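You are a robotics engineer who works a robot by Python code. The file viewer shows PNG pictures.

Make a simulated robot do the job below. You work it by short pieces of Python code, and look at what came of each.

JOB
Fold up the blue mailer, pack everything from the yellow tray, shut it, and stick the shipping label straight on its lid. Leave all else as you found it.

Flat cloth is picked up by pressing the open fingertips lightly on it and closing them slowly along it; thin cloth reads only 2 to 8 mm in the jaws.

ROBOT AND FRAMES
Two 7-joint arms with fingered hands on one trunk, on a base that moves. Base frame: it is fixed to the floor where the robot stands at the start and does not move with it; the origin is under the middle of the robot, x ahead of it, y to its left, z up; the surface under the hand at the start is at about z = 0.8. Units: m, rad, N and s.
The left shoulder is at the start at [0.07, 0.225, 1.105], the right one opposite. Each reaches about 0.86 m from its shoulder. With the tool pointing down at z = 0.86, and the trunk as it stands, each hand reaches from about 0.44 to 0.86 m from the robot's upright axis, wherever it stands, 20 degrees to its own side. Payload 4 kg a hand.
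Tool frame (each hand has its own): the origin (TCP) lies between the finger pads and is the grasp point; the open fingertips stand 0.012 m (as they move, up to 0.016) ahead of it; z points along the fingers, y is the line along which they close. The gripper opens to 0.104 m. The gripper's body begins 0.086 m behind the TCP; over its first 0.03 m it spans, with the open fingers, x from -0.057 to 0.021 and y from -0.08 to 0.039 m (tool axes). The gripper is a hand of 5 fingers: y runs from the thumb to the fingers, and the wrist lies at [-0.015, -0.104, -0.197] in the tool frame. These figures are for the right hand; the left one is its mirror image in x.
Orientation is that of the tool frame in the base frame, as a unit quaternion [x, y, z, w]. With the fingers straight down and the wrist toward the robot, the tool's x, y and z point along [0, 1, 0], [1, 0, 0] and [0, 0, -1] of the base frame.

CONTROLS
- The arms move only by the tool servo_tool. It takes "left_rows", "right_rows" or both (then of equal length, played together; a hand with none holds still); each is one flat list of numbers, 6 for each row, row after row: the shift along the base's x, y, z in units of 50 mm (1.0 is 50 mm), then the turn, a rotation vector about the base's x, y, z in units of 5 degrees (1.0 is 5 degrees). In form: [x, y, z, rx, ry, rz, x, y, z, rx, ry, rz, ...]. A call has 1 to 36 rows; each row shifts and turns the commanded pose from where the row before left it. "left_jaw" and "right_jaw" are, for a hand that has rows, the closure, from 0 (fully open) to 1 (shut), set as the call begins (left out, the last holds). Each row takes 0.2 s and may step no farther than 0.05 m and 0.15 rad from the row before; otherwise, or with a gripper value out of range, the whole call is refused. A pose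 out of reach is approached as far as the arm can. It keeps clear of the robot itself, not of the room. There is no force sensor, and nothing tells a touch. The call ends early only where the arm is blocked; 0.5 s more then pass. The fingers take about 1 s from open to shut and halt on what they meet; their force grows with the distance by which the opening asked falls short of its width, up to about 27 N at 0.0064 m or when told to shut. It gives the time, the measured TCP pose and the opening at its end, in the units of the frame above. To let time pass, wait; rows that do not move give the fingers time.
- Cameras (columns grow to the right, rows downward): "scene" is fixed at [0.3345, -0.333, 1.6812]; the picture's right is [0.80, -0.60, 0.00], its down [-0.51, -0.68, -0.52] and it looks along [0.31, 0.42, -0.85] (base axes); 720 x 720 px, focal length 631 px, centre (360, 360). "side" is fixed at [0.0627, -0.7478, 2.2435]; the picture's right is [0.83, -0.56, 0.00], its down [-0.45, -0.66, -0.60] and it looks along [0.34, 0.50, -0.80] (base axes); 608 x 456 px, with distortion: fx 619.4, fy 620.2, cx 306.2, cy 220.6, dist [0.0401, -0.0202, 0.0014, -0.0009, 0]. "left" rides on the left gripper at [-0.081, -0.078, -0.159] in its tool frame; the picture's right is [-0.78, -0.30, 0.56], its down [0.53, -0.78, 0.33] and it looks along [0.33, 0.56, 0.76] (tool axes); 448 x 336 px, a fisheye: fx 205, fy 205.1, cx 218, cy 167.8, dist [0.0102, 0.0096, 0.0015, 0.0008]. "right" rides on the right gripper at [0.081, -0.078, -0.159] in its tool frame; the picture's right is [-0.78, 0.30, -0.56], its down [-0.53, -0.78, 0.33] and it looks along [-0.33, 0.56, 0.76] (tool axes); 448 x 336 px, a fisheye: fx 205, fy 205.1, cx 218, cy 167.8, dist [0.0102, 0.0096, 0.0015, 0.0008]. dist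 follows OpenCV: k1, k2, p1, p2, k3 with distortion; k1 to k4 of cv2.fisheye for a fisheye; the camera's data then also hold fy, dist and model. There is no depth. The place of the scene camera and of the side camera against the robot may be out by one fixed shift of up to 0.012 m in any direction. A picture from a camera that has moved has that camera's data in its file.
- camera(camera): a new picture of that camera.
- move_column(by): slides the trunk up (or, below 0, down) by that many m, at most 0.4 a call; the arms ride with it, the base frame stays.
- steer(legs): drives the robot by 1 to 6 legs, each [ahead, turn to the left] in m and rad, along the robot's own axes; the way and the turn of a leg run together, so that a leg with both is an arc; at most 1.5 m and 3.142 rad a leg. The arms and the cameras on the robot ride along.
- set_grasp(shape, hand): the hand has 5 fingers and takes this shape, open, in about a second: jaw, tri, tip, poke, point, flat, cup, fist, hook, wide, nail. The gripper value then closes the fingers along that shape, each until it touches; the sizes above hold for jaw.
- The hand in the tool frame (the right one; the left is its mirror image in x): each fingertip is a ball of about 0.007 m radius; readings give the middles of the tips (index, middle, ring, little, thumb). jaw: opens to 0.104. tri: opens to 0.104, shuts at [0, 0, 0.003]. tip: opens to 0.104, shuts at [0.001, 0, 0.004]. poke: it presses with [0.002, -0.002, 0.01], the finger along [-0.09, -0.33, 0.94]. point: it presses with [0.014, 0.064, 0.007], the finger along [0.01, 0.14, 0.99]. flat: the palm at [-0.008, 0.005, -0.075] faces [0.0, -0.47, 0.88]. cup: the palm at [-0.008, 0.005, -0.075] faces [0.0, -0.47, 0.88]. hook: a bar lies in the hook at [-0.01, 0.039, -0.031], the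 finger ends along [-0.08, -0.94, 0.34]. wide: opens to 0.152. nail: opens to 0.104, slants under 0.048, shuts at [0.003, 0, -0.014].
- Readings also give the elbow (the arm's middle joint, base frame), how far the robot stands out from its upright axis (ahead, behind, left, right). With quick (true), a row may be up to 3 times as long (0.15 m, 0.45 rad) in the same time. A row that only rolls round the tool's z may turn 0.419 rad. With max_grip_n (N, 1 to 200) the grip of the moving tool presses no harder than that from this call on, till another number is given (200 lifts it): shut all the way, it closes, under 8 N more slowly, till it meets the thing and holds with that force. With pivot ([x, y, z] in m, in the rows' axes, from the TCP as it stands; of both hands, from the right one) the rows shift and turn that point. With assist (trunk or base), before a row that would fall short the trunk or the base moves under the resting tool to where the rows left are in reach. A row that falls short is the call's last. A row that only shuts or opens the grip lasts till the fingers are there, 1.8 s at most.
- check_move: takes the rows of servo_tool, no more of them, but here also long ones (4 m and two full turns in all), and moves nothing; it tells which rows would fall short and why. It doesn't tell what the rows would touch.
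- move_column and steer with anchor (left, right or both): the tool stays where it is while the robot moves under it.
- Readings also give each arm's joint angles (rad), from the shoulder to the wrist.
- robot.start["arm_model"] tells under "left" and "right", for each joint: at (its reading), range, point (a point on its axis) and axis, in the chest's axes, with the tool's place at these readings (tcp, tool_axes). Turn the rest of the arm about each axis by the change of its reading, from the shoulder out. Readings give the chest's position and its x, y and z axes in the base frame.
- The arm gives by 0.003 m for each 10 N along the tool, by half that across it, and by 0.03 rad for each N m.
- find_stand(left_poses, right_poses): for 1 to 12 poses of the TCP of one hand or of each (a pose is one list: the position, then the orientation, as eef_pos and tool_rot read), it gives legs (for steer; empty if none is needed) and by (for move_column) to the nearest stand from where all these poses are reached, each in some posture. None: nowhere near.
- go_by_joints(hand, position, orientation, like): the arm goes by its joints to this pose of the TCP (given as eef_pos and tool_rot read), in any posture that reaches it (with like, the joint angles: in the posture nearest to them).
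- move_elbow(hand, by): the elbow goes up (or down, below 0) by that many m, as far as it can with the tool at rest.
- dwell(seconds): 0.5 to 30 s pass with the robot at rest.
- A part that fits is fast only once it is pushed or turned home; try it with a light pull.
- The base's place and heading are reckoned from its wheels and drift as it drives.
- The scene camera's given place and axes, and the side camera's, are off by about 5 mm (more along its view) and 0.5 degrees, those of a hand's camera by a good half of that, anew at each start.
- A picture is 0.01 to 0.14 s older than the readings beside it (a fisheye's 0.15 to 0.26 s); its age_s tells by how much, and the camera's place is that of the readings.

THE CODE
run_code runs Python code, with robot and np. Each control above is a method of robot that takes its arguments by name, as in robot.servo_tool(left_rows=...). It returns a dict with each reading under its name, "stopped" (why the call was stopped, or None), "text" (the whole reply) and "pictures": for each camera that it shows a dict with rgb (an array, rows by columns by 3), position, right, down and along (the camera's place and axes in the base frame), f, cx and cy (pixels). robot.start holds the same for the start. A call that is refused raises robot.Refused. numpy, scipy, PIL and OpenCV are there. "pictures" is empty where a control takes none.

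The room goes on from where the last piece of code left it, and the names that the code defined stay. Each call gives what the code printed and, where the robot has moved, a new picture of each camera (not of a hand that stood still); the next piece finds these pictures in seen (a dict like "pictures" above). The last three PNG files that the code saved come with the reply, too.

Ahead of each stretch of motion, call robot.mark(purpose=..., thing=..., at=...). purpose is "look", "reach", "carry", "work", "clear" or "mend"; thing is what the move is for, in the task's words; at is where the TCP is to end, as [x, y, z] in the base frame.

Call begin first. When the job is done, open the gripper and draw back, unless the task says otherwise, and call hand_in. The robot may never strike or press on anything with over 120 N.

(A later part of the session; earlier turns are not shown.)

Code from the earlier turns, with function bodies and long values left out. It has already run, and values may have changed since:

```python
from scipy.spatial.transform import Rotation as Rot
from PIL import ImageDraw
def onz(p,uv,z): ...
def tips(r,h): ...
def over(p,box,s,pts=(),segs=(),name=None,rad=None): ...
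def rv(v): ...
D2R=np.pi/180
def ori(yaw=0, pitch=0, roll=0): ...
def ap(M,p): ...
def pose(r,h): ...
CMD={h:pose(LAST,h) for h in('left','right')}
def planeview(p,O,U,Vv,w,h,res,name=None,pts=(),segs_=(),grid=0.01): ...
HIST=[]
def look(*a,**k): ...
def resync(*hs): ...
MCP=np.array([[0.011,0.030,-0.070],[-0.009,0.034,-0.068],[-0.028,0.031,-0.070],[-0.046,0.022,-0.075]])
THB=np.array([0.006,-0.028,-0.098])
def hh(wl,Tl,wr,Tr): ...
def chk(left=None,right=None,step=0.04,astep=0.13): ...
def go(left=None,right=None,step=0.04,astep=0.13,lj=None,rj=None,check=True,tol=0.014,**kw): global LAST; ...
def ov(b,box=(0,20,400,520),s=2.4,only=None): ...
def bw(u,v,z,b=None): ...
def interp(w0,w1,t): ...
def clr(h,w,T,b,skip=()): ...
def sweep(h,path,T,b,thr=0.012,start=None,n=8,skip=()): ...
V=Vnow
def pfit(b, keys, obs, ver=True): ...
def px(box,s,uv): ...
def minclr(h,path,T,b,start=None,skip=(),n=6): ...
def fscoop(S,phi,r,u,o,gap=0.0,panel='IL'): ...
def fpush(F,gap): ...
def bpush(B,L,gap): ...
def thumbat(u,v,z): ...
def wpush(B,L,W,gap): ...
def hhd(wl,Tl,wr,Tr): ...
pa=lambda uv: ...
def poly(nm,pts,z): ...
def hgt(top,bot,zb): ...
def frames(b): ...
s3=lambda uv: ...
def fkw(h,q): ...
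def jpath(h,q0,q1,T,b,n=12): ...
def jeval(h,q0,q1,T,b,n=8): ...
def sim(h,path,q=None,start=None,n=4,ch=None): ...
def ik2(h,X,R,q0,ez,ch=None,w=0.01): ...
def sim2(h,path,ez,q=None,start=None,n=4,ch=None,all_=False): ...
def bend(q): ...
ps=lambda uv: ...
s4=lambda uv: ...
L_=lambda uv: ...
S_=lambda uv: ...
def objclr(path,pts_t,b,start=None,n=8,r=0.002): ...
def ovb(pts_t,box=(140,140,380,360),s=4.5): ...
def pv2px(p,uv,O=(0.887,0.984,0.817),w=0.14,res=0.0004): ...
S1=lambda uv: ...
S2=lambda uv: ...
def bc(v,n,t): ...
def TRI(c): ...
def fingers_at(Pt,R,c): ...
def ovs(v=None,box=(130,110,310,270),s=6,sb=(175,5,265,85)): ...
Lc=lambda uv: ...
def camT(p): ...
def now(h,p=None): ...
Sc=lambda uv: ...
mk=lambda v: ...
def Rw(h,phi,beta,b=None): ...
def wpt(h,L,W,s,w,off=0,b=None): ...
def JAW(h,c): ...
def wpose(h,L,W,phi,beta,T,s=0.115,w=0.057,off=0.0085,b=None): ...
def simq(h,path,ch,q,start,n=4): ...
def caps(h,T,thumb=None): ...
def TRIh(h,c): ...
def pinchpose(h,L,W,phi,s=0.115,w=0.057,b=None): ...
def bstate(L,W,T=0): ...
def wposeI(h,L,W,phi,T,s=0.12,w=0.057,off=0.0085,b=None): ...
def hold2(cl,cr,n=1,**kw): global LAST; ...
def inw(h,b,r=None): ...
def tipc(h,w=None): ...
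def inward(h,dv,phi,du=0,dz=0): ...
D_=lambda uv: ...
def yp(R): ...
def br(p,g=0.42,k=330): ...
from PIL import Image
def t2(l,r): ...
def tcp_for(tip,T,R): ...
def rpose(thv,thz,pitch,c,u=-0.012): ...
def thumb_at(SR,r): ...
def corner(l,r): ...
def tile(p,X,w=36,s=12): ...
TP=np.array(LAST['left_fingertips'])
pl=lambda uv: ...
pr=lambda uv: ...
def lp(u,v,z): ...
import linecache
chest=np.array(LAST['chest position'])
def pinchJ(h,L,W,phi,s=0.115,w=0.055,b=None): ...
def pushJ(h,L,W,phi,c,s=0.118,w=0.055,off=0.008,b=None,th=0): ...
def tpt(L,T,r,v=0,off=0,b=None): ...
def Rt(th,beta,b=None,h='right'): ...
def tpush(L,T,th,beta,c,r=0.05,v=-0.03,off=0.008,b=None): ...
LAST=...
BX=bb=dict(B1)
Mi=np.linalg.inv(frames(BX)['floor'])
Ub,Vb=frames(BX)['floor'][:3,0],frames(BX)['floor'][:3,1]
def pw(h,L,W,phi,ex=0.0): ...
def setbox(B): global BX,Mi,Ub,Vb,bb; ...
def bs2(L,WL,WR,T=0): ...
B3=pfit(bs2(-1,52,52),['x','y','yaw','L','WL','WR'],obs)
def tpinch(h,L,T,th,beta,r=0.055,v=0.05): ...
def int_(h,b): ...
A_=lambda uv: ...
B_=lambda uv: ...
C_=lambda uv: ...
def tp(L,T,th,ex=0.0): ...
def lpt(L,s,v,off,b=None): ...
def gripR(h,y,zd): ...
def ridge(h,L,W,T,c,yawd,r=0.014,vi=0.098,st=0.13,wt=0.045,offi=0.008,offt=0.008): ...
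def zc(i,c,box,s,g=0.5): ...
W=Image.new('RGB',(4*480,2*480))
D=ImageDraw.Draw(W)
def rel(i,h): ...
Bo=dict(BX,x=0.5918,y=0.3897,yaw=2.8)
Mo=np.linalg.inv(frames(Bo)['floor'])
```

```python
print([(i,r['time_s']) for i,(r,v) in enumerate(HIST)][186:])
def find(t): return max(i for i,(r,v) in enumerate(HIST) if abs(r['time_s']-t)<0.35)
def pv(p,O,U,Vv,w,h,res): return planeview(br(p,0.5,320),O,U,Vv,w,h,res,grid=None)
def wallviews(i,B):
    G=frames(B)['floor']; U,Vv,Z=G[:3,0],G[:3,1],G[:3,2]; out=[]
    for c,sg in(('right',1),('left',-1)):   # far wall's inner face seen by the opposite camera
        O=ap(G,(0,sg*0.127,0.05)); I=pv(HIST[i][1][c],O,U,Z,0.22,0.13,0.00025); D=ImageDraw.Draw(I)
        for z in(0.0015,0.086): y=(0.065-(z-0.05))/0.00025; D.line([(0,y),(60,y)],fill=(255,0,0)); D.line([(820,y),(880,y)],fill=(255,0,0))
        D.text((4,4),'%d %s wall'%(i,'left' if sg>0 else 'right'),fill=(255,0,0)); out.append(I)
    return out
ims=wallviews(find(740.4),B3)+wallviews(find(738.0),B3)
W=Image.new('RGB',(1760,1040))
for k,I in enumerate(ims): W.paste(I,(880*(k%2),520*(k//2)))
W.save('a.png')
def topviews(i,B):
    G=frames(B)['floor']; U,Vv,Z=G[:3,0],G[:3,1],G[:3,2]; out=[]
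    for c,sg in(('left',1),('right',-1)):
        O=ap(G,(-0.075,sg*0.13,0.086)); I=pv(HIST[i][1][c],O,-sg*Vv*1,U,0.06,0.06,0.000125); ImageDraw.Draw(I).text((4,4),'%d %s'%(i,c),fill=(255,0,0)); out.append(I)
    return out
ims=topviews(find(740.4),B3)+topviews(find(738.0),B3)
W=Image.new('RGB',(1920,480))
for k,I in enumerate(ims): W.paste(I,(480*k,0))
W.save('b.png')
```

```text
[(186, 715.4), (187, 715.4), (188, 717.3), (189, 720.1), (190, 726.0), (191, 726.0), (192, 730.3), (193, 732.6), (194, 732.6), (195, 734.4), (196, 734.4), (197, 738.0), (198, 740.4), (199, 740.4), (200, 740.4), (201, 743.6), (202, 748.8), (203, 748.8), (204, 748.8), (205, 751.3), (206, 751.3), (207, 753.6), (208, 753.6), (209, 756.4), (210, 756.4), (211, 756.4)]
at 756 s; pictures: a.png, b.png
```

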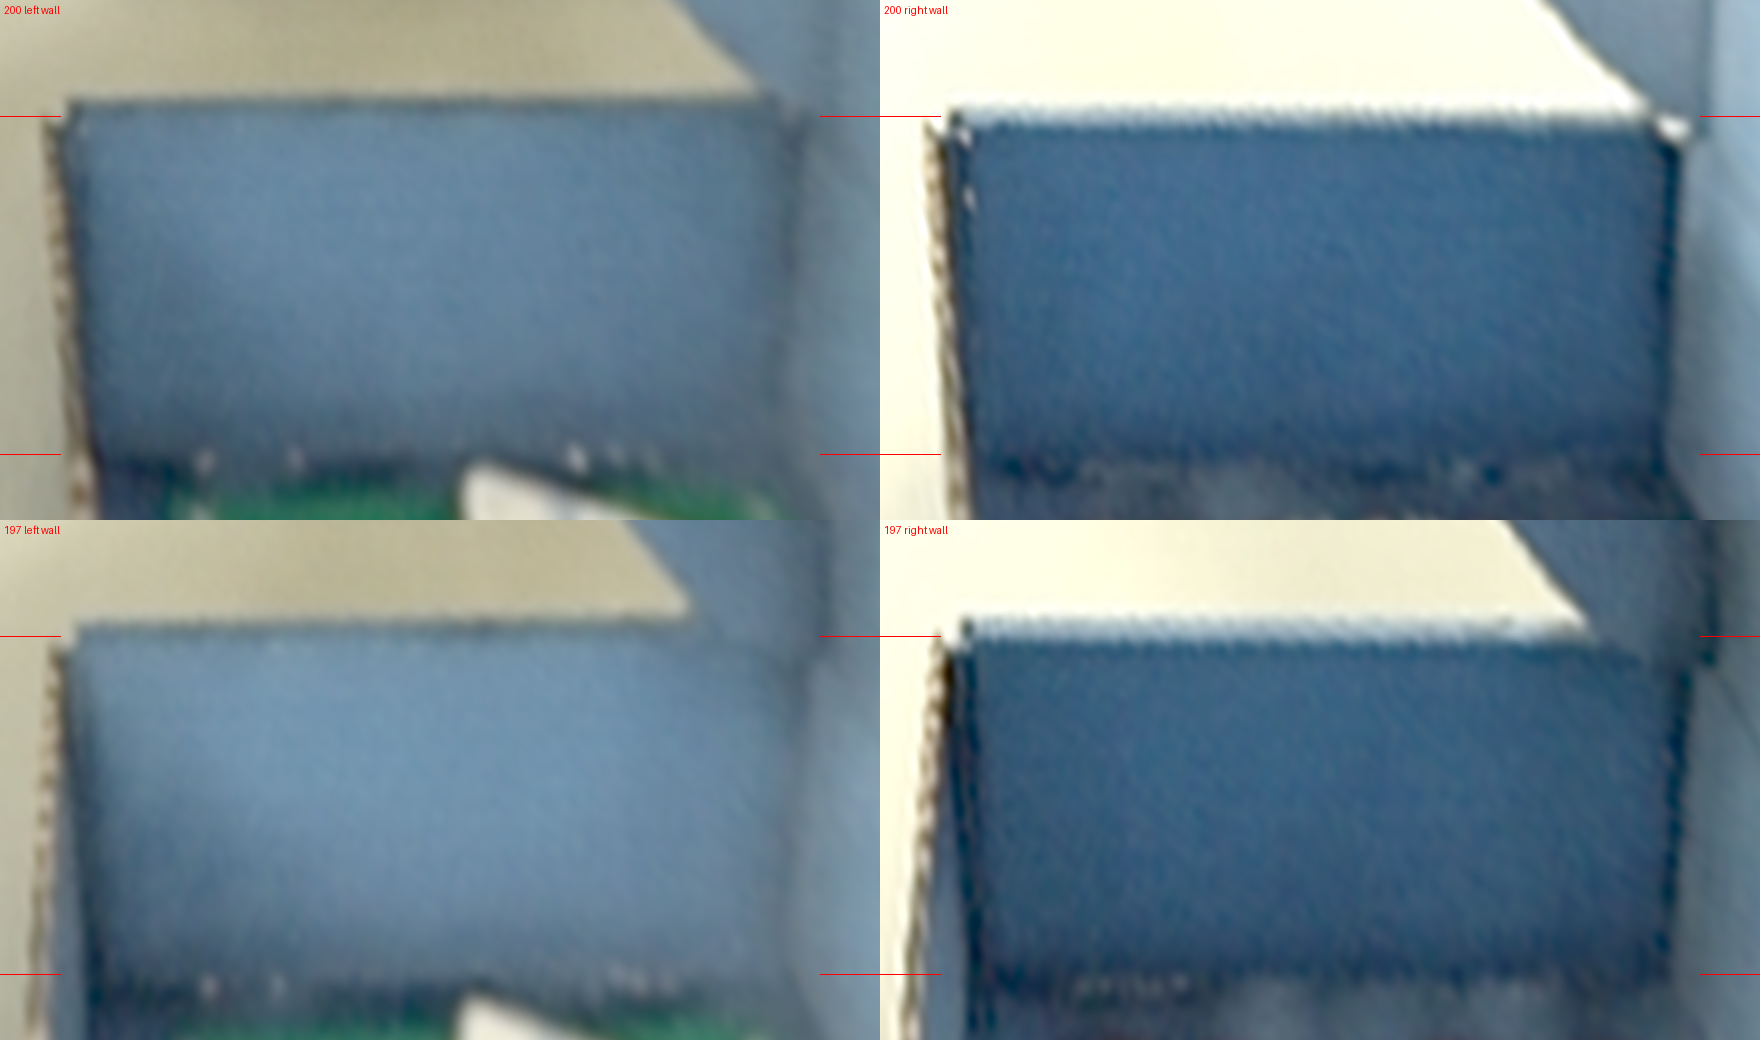

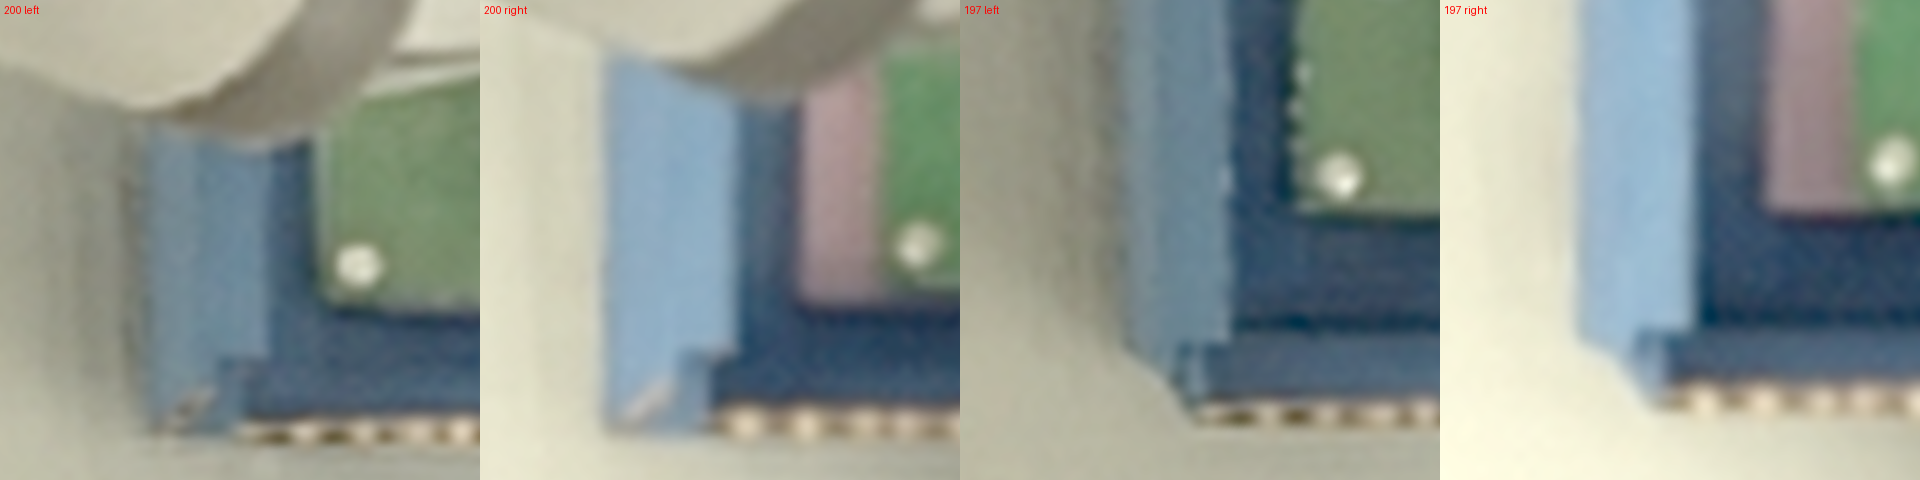

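```python
A_=lambda uv:px((60,140,290,300),5.5,uv); B_=lambda uv:px((260,230,448,336),6.5,uv); C_=lambda uv:px((130,150,370,360),5,uv)
obs=[('right','F',(-0.082,0.1315),A_((113,672))),('right','F',(-0.082,-0.1315),A_((903,717))),('right','floor',(-0.0896,-0.1345),A_((975,748))),('right','SR',(-0.0896,-0.0845),A_((1140,688))),('right','IR',(-0.0835,-0.082),A_((780,668))),('right','B',(0.0833,0.1315),A_((255,207))),
('left','IR',(0.0835,-0.082),B_((540,266))),('left','IR',(0.086,0),B_((728,195))),
('scene','F',(-0.082,0.1315),C_((58,358))),('scene','B',(0.0833,0.1315),C_((525,114))),('scene','SR',(0.0896,-0.0845),C_((1047,677))),('scene','floor',(-0.0896,-0.1345),C_((540,978))),('scene','L',(0.1764,-0.123),C_((917,116))),('scene','WR',(0.143,-0.075),C_((850,393))),('scene','WR',(0.075,-0.075),C_((868,545))),('scene','B',(0.0833,-0.1315),C_((955,526)))]
B5=pfit(dict(BX,L=0,T=57,SR=55,IR=120),['x','y','yaw','L','WR','SR','IR','F'],obs)
B5['T']=57; ov(B5,(120,20,420,360),3.2)
print(MCP,THB)
```

```text
{'x': 0.5814, 'y': 0.3962, 'yaw': 2.9864, 'L': -0.5392, 'WR': 51.7756, 'SR': 52.7756, 'IR': 116.1352, 'F': 84.7772} [-0.8 -0.3 -0.3  0.5 -0.6 -0.5 -0.3 -0.9 -0.7 -1.  -0.4  1.1  0.1  0.5  0.1 -1.2  0.1 -0.8 -1.8 -0.3  1.8  0.4  0.5 -0.2 -0.3  0.   0.4 -0.9 -0.4  0.9 -0.
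  4.2]
[[ 0.011  0.03  -0.07 ]
 [-0.009  0.034 -0.068]
 [-0.028  0.031 -0.07 ]
 [-0.046  0.022 -0.075]] [ 0.006 -0.028 -0.098]
at 756 s; pictures: a.png, b.png
```

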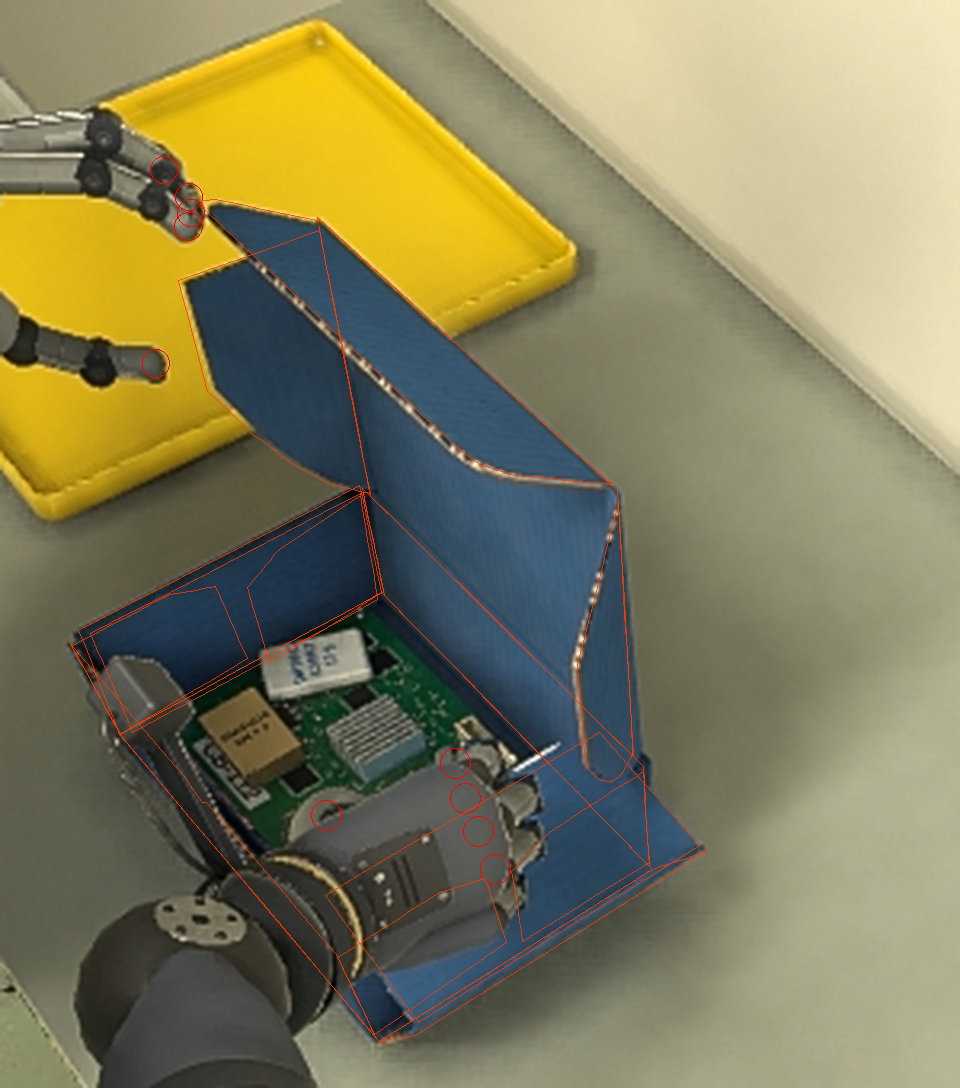

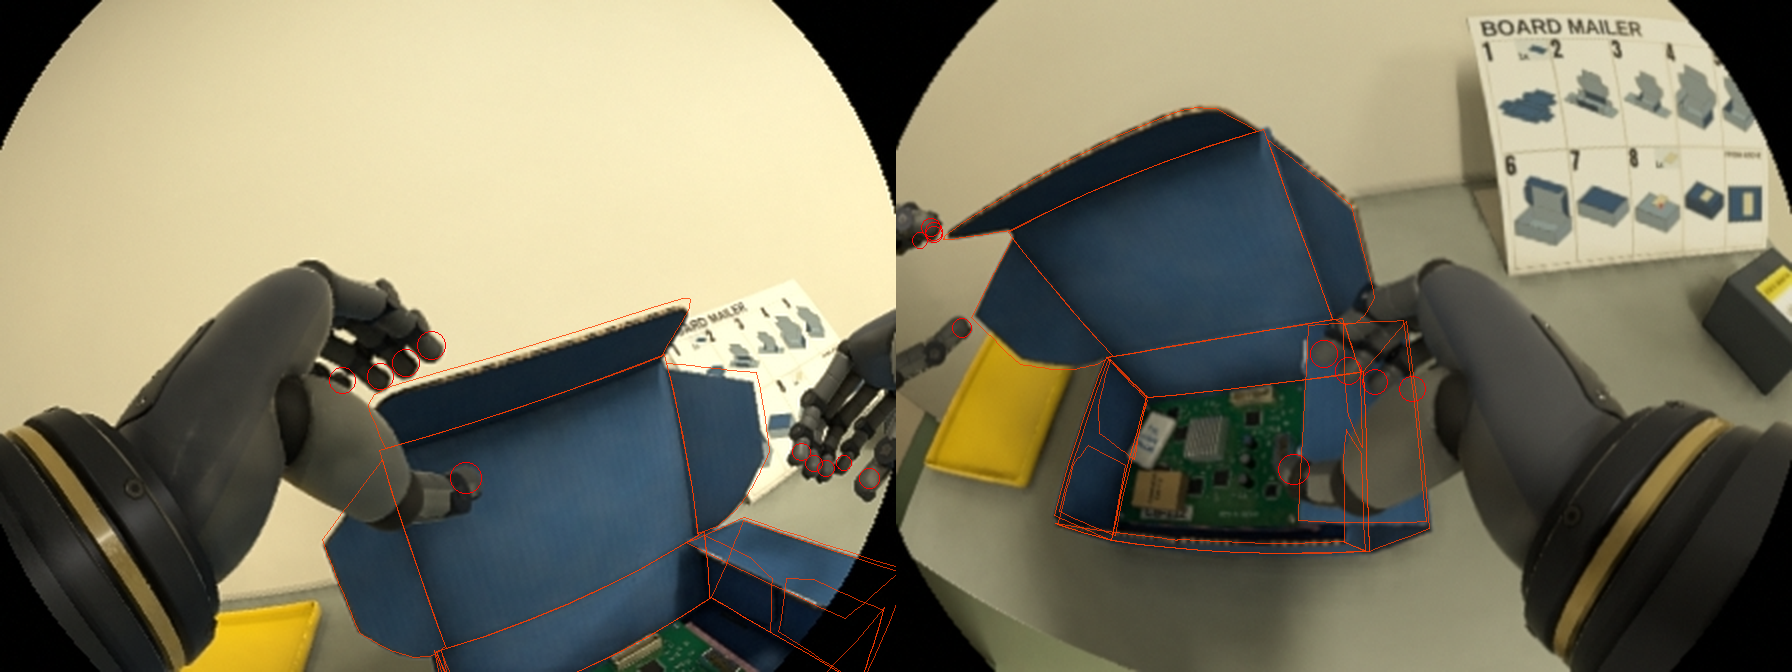

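```python
setbox(B5); yw=BX['yaw']
for c,uv,z,n in[('right',A_((835,683)),0.817,'foam FR'),('right',A_((757,656)),0.82,'screw FR'),('right',A_((779,299)),0.82,'screw BR'),('right',A_((290,647)),0.82,'screw FL'),('left',B_((548,528)),0.817,'foam BR'),('left',B_((520,522)),0.819,'board BR'),('scene',C_((515,298)),0.819,'board BL')]:
    print(n,np.round(ap(Mi,onz(V[c],uv,z)),4))
Bs=dict(BX,SR=90,IR=180)
def rp2(thv,thz,pitch,c,u,roll):
    R=rv(-Vb*roll*D2R)@ori(90+yw,pitch); return (tcp_for(bw(u,thv,thz),JAW('right',c)[4],R),R)
for u in(-0.02,-0.03,-0.04):
    for roll in(0,8,16):
        w=rp2(-0.142,0.83,2,0.95,u,roll); c=clr('right',w,JAW('right',0.95),Bs)
        w2=rp2(-0.143,0.862,22,0.38,u,roll); c2=clr('right',w2,JAW('right',0.38),dict(BX,SR=86,IR=116))
        w3=rp2(-0.143,0.85,5,0.38,u,roll); c3=clr('right',w3,JAW('right',0.38),dict(BX,SR=86,IR=126))
        print(u,roll,[{k:(round(v[0]*1e3),v[1]) for k,v in cc.items() if k in('WR','F','T') and v[0]<0.035} for cc in(c,c2,c3)])
```

```text
foam FR [-0.0716 -0.0968  0.016 ]
screw FR [-0.0631 -0.0731  0.019 ]
screw BR [ 0.0662 -0.0733  0.019 ]
screw FL [-0.0653  0.1098  0.019 ]
foam BR [ 0.0632 -0.0835  0.016 ]
board BR [ 0.0696 -0.0783  0.018 ]
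board BL [0.0663 0.1154 0.018 ]
-0.02 0 [{'WR': (8, 'palm')}, {'WR': (-2, 'palm')}, {'WR': (1, 'wrist')}]
-0.02 8 [{'WR': (20, 'palm')}, {'WR': (13, 'palm')}, {'WR': (20, 'palm')}]
-0.02 16 [{'F': (35, 'palm'), 'WR': (33, 'palm')}, {'WR': (27, 'palm')}, {'WR': (35, 'palm')}]
-0.03 0 [{'WR': (17, 'palm')}, {'WR': (8, 'palm')}, {'WR': (11, 'wrist')}]
-0.03 8 [{'WR': (29, 'palm')}, {'WR': (23, 'palm')}, {'WR': (29, 'palm')}]
-0.03 16 [{'F': (25, 'palm')}, {}, {}]
-0.04 0 [{'WR': (26, 'palm')}, {'WR': (18, 'palm')}, {'WR': (21, 'wrist')}]
-0.04 8 [{'F': (27, 'palm')}, {'WR': (32, 'palm')}, {'F': (34, 'f0')}]
-0.04 16 [{'F': (16, 'palm')}, {'F': (35, 'f0')}, {'F': (27, 'f0')}]
at 756 s; pictures: none, as the robot has not moved
```

```python
S=[(bw(-0.08,v,0.817),bw(0.08,v,0.817)) for v in(-0.10,-0.09,-0.08)]
over(br(V['left'],0.5,320),(320,290,400,336),14,np.zeros((0,3)),S,'a.png')
S+=[(bw(-0.07,-0.11,0.817),bw(-0.07,-0.06,0.817))]
over(br(V['right'],0.5,320),(170,235,240,285),14,np.zeros((0,3)),S,'b.png')
# the same view before the first re-latch
for i in(153,154,164):
    print(i,HIST[i][0]['time_s'])
Bo1=dict(BX,x=0.5918,y=0.3897,yaw=2.8)
S=[(bw(-0.08,v,0.817,Bo1),bw(0.08,v,0.817,Bo1)) for v in(-0.10,-0.09,-0.08)]
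over(br(HIST[184][1]['left'],0.5,320),(190,230,300,320),10,np.zeros((0,3)),S,'c.png')
```

```text
153 638.8
154 645.6
164 664.3
at 756 s; pictures: a.png, b.png, c.png
```

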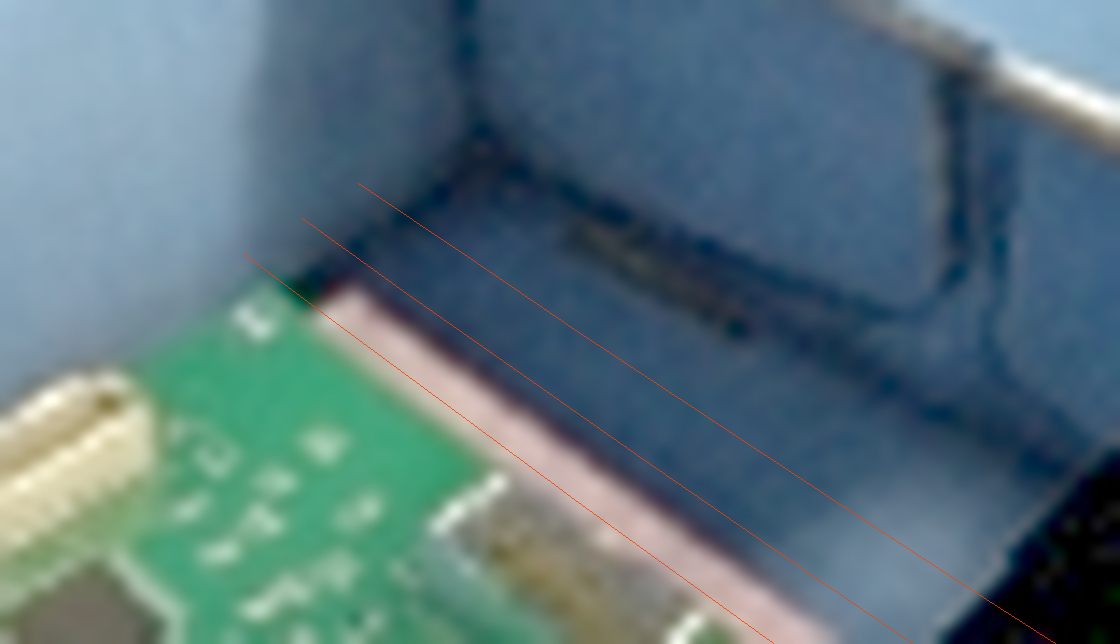

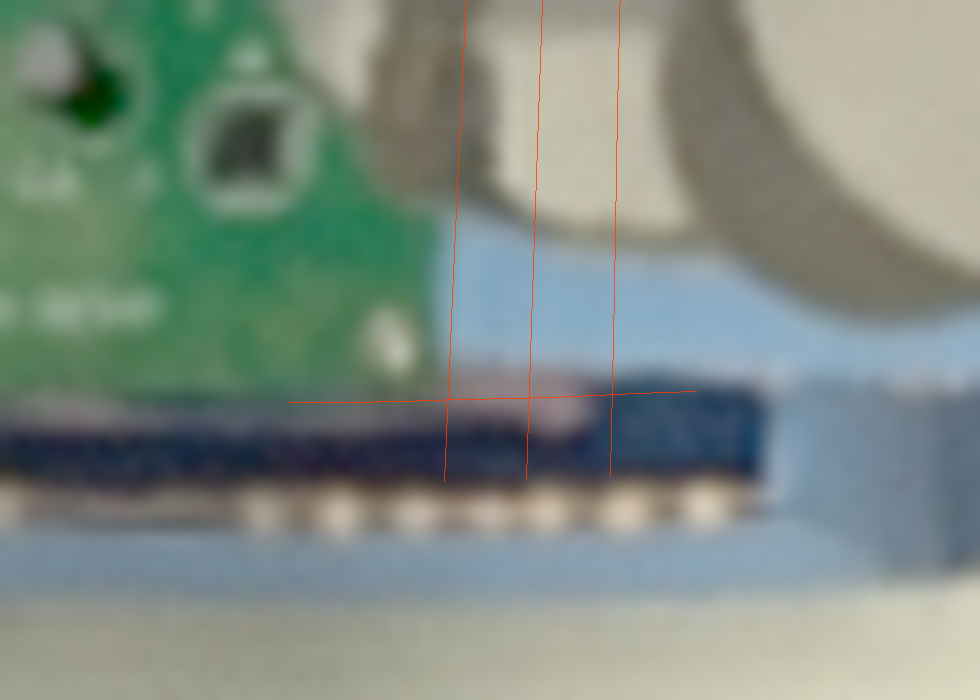

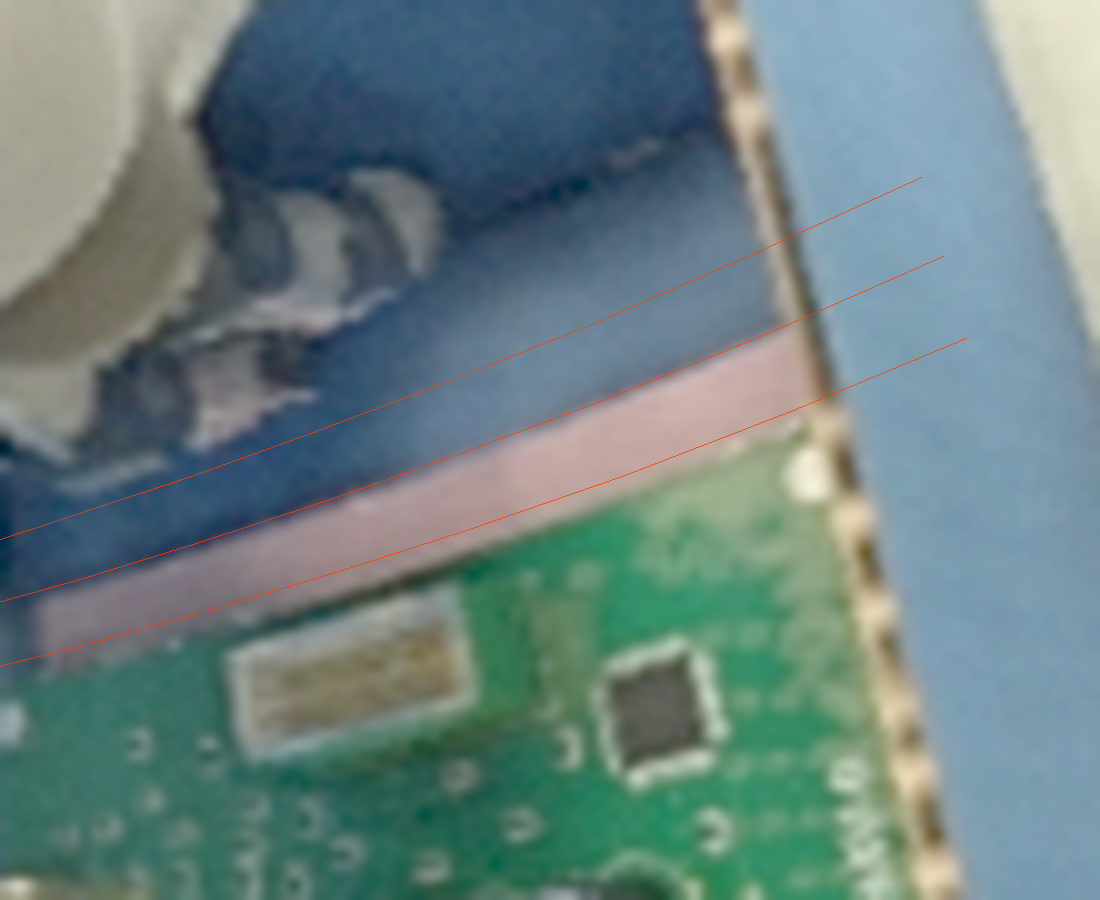

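```python
UR,ROLL=-0.018,7
wP=rp2(-0.142,0.83,2,0.95,UR,ROLL); TPn=JAW('right',0.95)
Bo=dict(BX,x=0.5918,y=0.3897,yaw=2.8)
print('last time',hh(pose(HIST[182][0],'left'),HIST[182][0]['left_fingertips'],pose(HIST[182][0],'right'),HIST[182][0]['right_fingertips']))
res=[]
for ut in(-0.072,-0.078):
  for ya in(-85,-70,-55,-40,-25):
    for pi in(17,25):
        for ro in(0,8,16):
            R=ori(ya,pi,ro); w=(tcp_for(bw(ut,-0.128,0.896),TP[0],R),R)
            s=hh(w,TP,wP,TPn); c=clr('left',w,TP,Bs); fd=R@np.array([0.09,-0.33,0.94])
            res.append((int(s.split()[-1]),ut,ya,pi,ro,s,round(np.degrees(np.arccos(-fd[2]))),{k:round(v[0]*1e3) for k,v in c.items() if k in('F','T','WR','L') and v[0]<0.03}))
for r_ in res:
    if r_[6]<=14: print(r_[1:])
```

```text
last time f2-palm 15
(-0.072, -85, 17, 0, 'f2-palm -6', 5, {'F': 20})
(-0.072, -85, 17, 8, 'f2-palm 0', 13, {'F': 20})
(-0.072, -85, 25, 0, 'f2-palm -2', 8, {'F': 20})
(-0.072, -85, 25, 8, 'f2-palm 3', 14, {'F': 20})
(-0.072, -70, 17, 0, 'f2-palm -3', 5, {'F': 20})
(-0.072, -70, 17, 8, 'f2-palm 1', 13, {'F': 20})
(-0.072, -70, 25, 0, 'f2-palm 1', 8, {'F': 20})
(-0.072, -70, 25, 8, 'f2-palm 5', 14, {'F': 20})
(-0.072, -55, 17, 0, 'f1-palm -3', 5, {'F': 20})
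(-0.072, -55, 17, 8, 'f1-palm 1', 13, {'F': 20})
(-0.072, -55, 25, 0, 'f1-palm 2', 8, {'F': 18})
(-0.072, -55, 25, 8, 'f1-palm 6', 14, {'F': 17})
(-0.072, -40, 17, 0, 'f1-palm -2', 5, {'F': 19})
(-0.072, -40, 17, 8, 'f1-palm -1', 13, {'F': 19})
(-0.072, -40, 25, 0, 'f1-palm 3', 8, {'F': 15})
(-0.072, -40, 25, 8, 'f1-palm 5', 14, {'F': 15})
(-0.072, -25, 17, 0, 'f1-palm -1', 5, {'F': 18})
(-0.072, -25, 17, 8, 'f1-palm -0', 13, {'F': 18})
(-0.072, -25, 25, 0, 'f1-palm 4', 8, {'F': 14})
(-0.072, -25, 25, 8, 'f1-palm 6', 14, {'F': 14})
(-0.078, -85, 17, 0, 'f2-palm -3', 5, {'F': 15})
(-0.078, -85, 17, 8, 'f2-palm 4', 13, {'F': 15})
(-0.078, -85, 25, 0, 'f2-palm 0', 8, {'F': 15})
(-0.078, -85, 25, 8, 'f2-palm 7', 14, {'F': 15})
(-0.078, -70, 17, 0, 'f2-palm -1', 5, {'F': 15})
(-0.078, -70, 17, 8, 'f2-palm 4', 13, {'F': 15})
(-0.078, -70, 25, 0, 'f2-palm 3', 8, {'F': 15})
(-0.078, -70, 25, 8, 'f2-palm 8', 14, {'F': 15})
(-0.078, -55, 17, 0, 'f1-palm 2', 5, {'F': 15})
(-0.078, -55, 17, 8, 'f2-palm 6', 13, {'F': 15})
(-0.078, -55, 25, 0, 'f2-palm 7', 8, {'F': 15})
(-0.078, -55, 25, 8, 'f2-palm 11', 14, {'F': 15})
(-0.078, -40, 17, 0, 'f1-palm 2', 5, {'F': 15})
(-0.078, -40, 17, 8, 'f1-palm 4', 13, {'F': 15})
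(-0.078, -40, 25, 0, 'f1-palm 7', 8, {'F': 14})
(-0.078, -40, 25, 8, 'f1-palm 10', 14, {'F': 14})
(-0.078, -25, 17, 0, 'f1-palm 3', 5, {'F': 15})
(-0.078, -25, 17, 8, 'f1-palm 4', 13, {'F': 15})
(-0.078, -25, 25, 0, 'f1-palm 9', 8, {'F': 14})
(-0.078, -25, 25, 8, 'f1-palm 10', 14, {'F': 14})
at 756 s; pictures: none, as the robot has not moved
```

```python
UR=-0.019
for roll in(0,2,4):
    wP=rp2(-0.142,0.83,2,0.95,UR,roll); R=ori(-62,24,6); w=(tcp_for(bw(-0.075,-0.128,0.896),TP[0],R),R)
    print(roll,hh(w,TP,wP,TPn),{k:(round(v[0]*1e3),v[1]) for k,v in clr('right',wP,TPn,Bs).items() if k in('WR','F','T') and v[0]<0.035})
c0=0.38
def thumb_at(SR,r):
    a=SR*D2R; return (-0.1345-r*np.cos(a)-0.0085*np.sin(a),0.801+r*np.sin(a)-0.0085*np.cos(a))
tv,tz=thumb_at(53,0.066); ra=rp2(tv-0.005,tz-0.002,50,c0,UR,9); print(tv,tz)
e=(ra[0]-0.035*ra[1][:,2]+[-0.01,-0.02,0.015],ra[1])
PR=[rp2(*thumb_at(S,r),p,c0,UR,ro) for S,r,p,ro in [(62,0.066,42,9),(74,0.066,34,9),(85,0.064,24,8),(87,0.056,13,7),(87,0.049,5,6)]]
BsR=[BX,BX]+[dict(BX,SR=S,IR=I) for S,I in [(62,113),(74,113),(85,113),(87,116),(87,126)]]
sweep('right',[ra]+PR,JAW('right',c0),BsR,0.016,start=e)
qa=np.array(LAST['right_joint angles'])
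qb=ik2('right',*e,[1.2,0.8,-1.9,1.3,0.1,1.25,0.95],1.19); print(np.round(qb[0],2),qb[1:],np.round(e[0],3))
print(np.round(HIST[154][0]['right_joint angles'],2),np.round(HIST[155][0]['right_joint angles'],2))
for d in[(0,0,0),(-0.01,-0.05,0.02),(0,-0.09,0.02)]:
    w=(CMD['right'][0]+d,CMD['right'][1]); q=simq('right',[w],chest,qa,CMD['right'])[0][0]; print(d,np.round(q,2),jeval('right',q,qb[0],JAW('right',0.55),BX,20))
for q,er,el in simq('right',[ra]+PR,chest,qb[0],e): print(np.round(q,2),round(er*1e3,1),np.round(el,2))
```

```text
0 f2-palm 11 {'WR': (7, 'palm')}
2 f2-palm 9 {'WR': (10, 'palm')}
4 f2-palm 8 {'WR': (13, 'palm')}
-0.1810081933634372 0.848594515966329
r 0 [0.566 0.233 0.879] WR:f3 15i@1.0 | EFR:f0 15o@1.0 | SR:tht 5o@1.0 | IR:f0 13o@1.0
r 1 [0.566 0.251 0.884] WR:palm 9i@1.0 | EFR:f0 15o@0.1 | SR:tht 1o@1.0 | IR:f0 12o@0.9
r 2 [0.565 0.266 0.886] WR:palm 7i@0.4 | SR:tht 0o@1.0 | IR:f0 13o@0.1
r 3 [0.566 0.282 0.882] WR:palm 9i@0.1 | EFR:tht 9o@1.0 | SR:tht 1o@1.0 | IR:th 15i@0.1
r 4 [0.567 0.288 0.868] WR:palm 11i@0.1 | EFR:tht 6o@1.0 | SR:tht 1o@1.0 | IR:f0 3o@1.0
r 5 [0.567 0.29  0.855] WR:palm 12i@0.2 | EFR:tht 6o@1.0 | SR:tht 1o@1.0 | IR:f0 1o@1.0
[ 0.98  0.96 -1.85  1.38  0.06  1.2   0.56] (np.float64(1.5247460407241805e-06), np.float64(1.5901638337395226e-05), array([ 0.3805, -0.1231,  1.1903])) [0.554 0.186 0.916]
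[ 0.94  0.73 -1.75  1.1  -0.07  1.23  0.83] [ 1.45  0.54 -2.3   1.59 -0.51  0.39  1.5 ]
(0, 0, 0) [ 0.78  1.16 -1.69  2.37 -0.39 -0.74  2.55] (-8, np.float64(0.183), np.float64(0.978), np.float64(0.554))
(-0.01, -0.05, 0.02) [ 0.79  1.38 -1.67  2.42 -0.43 -0.57  2.6 ] (8, np.float64(0.164), np.float64(0.998), np.float64(0.554))
(0, -0.09, 0.02) [ 0.8   1.48 -1.64  2.35 -0.5  -0.4   2.71] (18, np.float64(0.155), np.float64(0.998), np.float64(0.554))
[ 0.92  0.8  -1.84  1.26  0.09  1.15  0.52] 0.0 [ 0.4  -0.09  1.16]
[ 1.    0.85 -1.88  1.44  0.03  0.91  0.59] 0.0 [ 0.41 -0.1   1.18]
[ 1.1   0.85 -1.95  1.59 -0.03  0.68  0.68] 0.0 [ 0.42 -0.1   1.2 ]
[ 1.25  0.79 -2.1   1.7  -0.1   0.43  0.84] 0.0 [ 0.44 -0.09  1.22]
[ 1.42  0.66 -2.3   1.76 -0.12  0.22  0.99] 0.0 [ 0.48 -0.06  1.26]
[ 1.53  0.52 -2.45  1.77 -0.08  0.1   1.09] 0.0 [ 0.51 -0.02  1.28]
at 756 s; pictures: none, as the robot has not moved
```

```python
UR=-0.023
tv,tz=thumb_at(53,0.066); ra=rp2(tv-0.005,tz-0.002,50,c0,UR,10)
e=(ra[0]-0.035*ra[1][:,2]+[-0.01,-0.02,0.015],ra[1])
PR=[rp2(*thumb_at(S,r),p,c0,UR,ro) for S,r,p,ro in [(62,0.066,42,10),(74,0.066,34,10),(85,0.064,24,8),(87,0.056,14,6),(87,0.049,6,4)]]
sweep('right',[ra]+PR,JAW('right',c0),BsR,0.016,start=e)
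qb=ik2('right',*e,[1.2,0.8,-1.9,1.3,0.1,1.25,0.95],1.19)[0]
for q,er,el in simq('right',[ra]+PR,chest,qb,e): print(np.round(q,2),round(er*1e3,1),np.round(el,2))
Rb=ori(yw+4,12,-22); JL=JAW('left',0.6)
lb=(tcp_for(bw(0.0,0.1345+0.0015+0.007+0.001,0.833),JL[0],Rb),Rb)
print(np.round([ap(Mi,lb[0]+Rb@t) for t in JL],4))
PLb=[(np.array([0.535,0.535,1.02]),interp(CMD['left'],lb,0.35)[1]),(np.array([0.53,0.57,0.92]),interp(CMD['left'],lb,0.8)[1]),(lb[0]+[0,0.014,0.008],Rb),lb+(0.007,)]
sweep('left',PLb,JL,BX,0.02)
for q,er,el in simq('left',PLb,chest,LAST['left_joint angles'],CMD['left']): print(np.round(q,2),round(er*1e3,1),np.round(el,2))
rw=(CMD['right'][0]+[0,-0.09,0.02],CMD['right'][1])
PRw=[(CMD['right'][0]+[-0.006,-0.04,0.008],rw[1]),rw]
sweep('right',PRw,JAW('right',0.55),BX,0.03)
chk(left=PLb,right=PRw)
```

```text
r 0 [0.561 0.233 0.878] EFR:f0 15o@1.0 | SR:tht 5o@1.0 | IR:f0 13o@1.0
r 1 [0.561 0.25  0.884] WR:palm 15i@1.0 | EFR:f0 15o@0.1 | SR:tht 1o@1.0 | IR:f0 12o@0.9
r 2 [0.561 0.266 0.886] WR:palm 13i@0.4 | SR:tht 0o@1.0 | IR:f0 12o@0.1
r 3 [0.562 0.282 0.882] WR:palm 14i@0.8 | EFR:tht 9o@1.0 | SR:tht 1o@1.0 | IR:th 15i@0.1
r 4 [0.563 0.288 0.868] WR:palm 14i@1.0 | EFR:tht 6o@1.0 | SR:tht 0o@1.0 | IR:f0 4o@1.0
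r 5 [0.564 0.289 0.856] WR:palm 13i@0.6 | EFR:tht 6o@1.0 | SR:tht 1o@1.0 | IR:f0 2o@1.0
[ 0.91  0.82 -1.83  1.28  0.08  1.14  0.5 ] 0.0 [ 0.4  -0.09  1.16]
[ 0.99  0.86 -1.87  1.46  0.02  0.89  0.57] 0.0 [ 0.4  -0.1   1.18]
[ 1.09  0.87 -1.94  1.61 -0.04  0.66  0.66] 0.0 [ 0.41 -0.11  1.2 ]
[ 1.25  0.8  -2.1   1.72 -0.11  0.42  0.84] 0.0 [ 0.44 -0.09  1.22]
[ 1.41  0.67 -2.29  1.76 -0.12  0.24  0.99] 0.0 [ 0.48 -0.06  1.25]
[ 1.52  0.52 -2.44  1.76 -0.08  0.14  1.11] 0.0 [ 0.51 -0.02  1.28]
[[-0.      0.144   0.032 ]
 [-0.001   0.1596  0.0253]
 [-0.002   0.1763  0.0229]
 [-0.0064  0.1954  0.0307]
 [-0.0555  0.1416  0.0197]]
l 0 [0.535 0.535 1.02 ] T:f2 9i@0.1
l 1 [0.53 0.57 0.92] 
l 2 [0.546 0.555 0.837] EFL:tht 17o@1.0 | SL:tht 14o@1.0 | IL:tht 19i@1.0
l 3 [0.546 0.541 0.829] floor:tht 13i@1.0 | F:th 16i@1.0 | EFL:tht 3o@1.0 | EBL:f0 13o@1.0 | SL:tht -1o@1.0 | IL:tht 5i@1.0 | table:tht 15@1.0
[ 0.77  1.28 -2.01  2.43 -1.24 -1.24  2.4 ] 0.0 [0.33 0.9  1.22]
[ 0.79  1.25 -2.01  2.32 -0.83 -1.11  2.43] 0.0 [0.34 0.9  1.22]
[ 0.78  1.05 -1.98  2.1  -0.59 -1.07  2.45] 0.0 [0.38 0.86 1.18]
[ 0.76  1.   -1.98  2.08 -0.58 -1.1   2.44] 0.0 [0.39 0.85 1.16]
r 0 [0.532 0.213 0.986] 
r 1 [0.538 0.163 0.998] 
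13 rows: every row is in reach
at 756 s; pictures: scene, side
```

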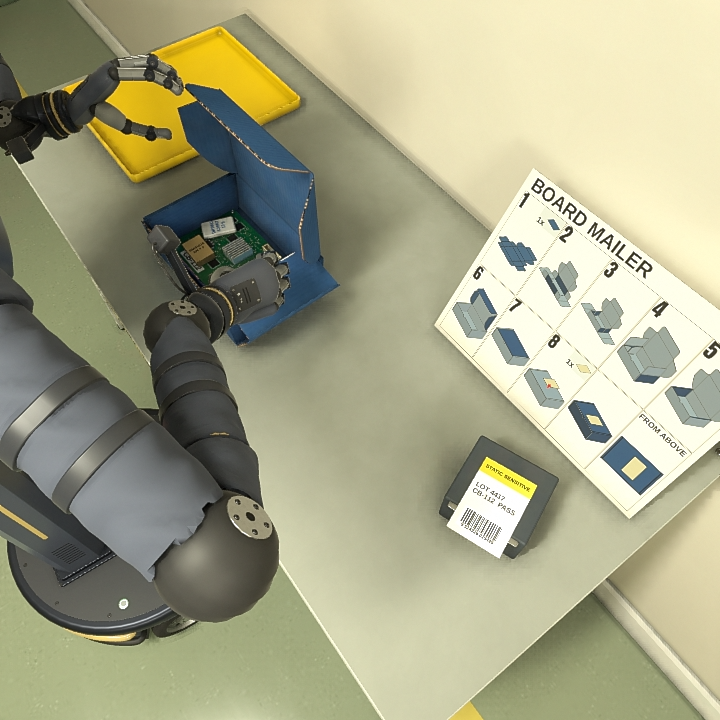

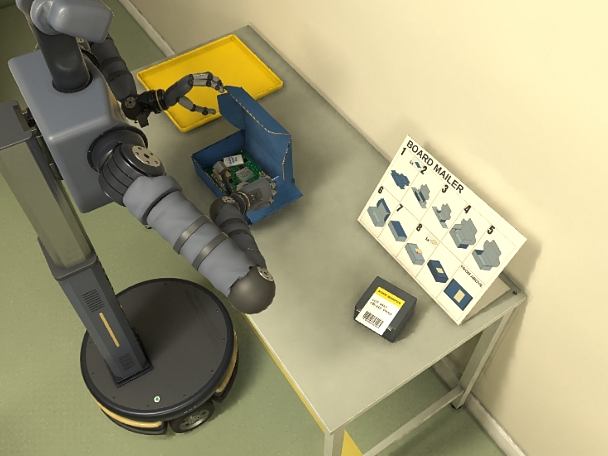

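```python
Rb=ori(yw+1.5,12,-22)
lb=(tcp_for(bw(0.0,0.1345+0.0015+0.007+0.0015,0.833),JL[0],Rb),Rb)
PLb=[(np.array([0.535,0.535,1.02]),interp(CMD['left'],lb,0.35)[1]),(np.array([0.53,0.57,0.92]),interp(CMD['left'],lb,0.8)[1]),(lb[0]+[0,0.014,0.008],Rb),lb+(0.007,)]
robot.mark(purpose='mend',thing="the mailer's right side wall, which sprang out of its slots",at=[float(x) for x in ra[0]])
go(left=PLb,right=PRw,lj=0.6,rj=c0,max_grip_n=12)
ev=jeval('right',LAST['right_joint angles'],qb,JAW('right',c0),BX,20); print(ev)
if ev[0]>=10:
    LAST=robot.go_by_joints(hand='right',position=[float(x) for x in e[0]],orientation=[float(x) for x in Rot.from_matrix(e[1]).as_quat()],like=[float(x) for x in qb])
    print(LAST['stopped'],LAST['right_eef_pos'],LAST['right_joint angles'],LAST['chest position']); resync('right')
    go(right=[(ra[0]+[0,-0.004,0.001],ra[1],0.02)])
look(BX); look(BX); ov(BX,(120,100,420,400),3.2)
print(np.round([ap(Mi,x) for x in tips(LAST,'left')],4)); print(np.round([ap(Mi,x) for x in tips(LAST,'right')],4))
```

```text
13 rows: every row is in reach
left t 759.3 pos [0.5456 0.5434 0.8284] err mm [-0.1  0.4 -0.3] deg [0.2 0.3 0.2] gap 0.0401 q [0.787, 1.012, -2.0, 2.072, -0.586, -1.056, 2.438] el [0.3857, 0.8565, 1.17]
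right t 759.3 pos [0.5377 0.1649 0.9971] err mm [-0.1  1.9 -0.5] deg [ 0.1 -0.  -0.2] gap 0.0667 q [0.756, 1.471, -1.595, 2.349, -0.496, -0.408, 2.698] el [0.2427, -0.1845, 1.273]
(18, np.float64(0.152), np.float64(0.997), np.float64(0.549))
None [0.55, 0.1848, 0.9163] [0.93, 0.976, -1.787, 1.389, 0.026, 1.19, 0.56] [0.1663, 0.3721, 1.3111]
3 rows: every row is in reach
right t 763.2 pos [0.5608 0.2282 0.8791] err mm [-0.5 -0.8 -0.4] deg [-0.1  0.4  0.4] gap 0.0666 q [0.878, 0.822, -1.773, 1.272, 0.031, 1.155, 0.543] el [0.3962, -0.0901, 1.1549]
[[-0.0001  0.1461  0.0305]
 [ 0.      0.1616  0.025 ]
 [-0.0005  0.177   0.0223]
 [-0.0031  0.197   0.028 ]
 [-0.0549  0.1459  0.0199]]
[[-0.0399 -0.1387  0.1046]
 [-0.0235 -0.1384  0.107 ]
 [-0.0078 -0.1413  0.1127]
 [ 0.0054 -0.1487  0.124 ]
 [-0.0236 -0.19    0.0454]]
at 763 s; pictures: scene, right, left, side, c.png, a.png, b.png
```

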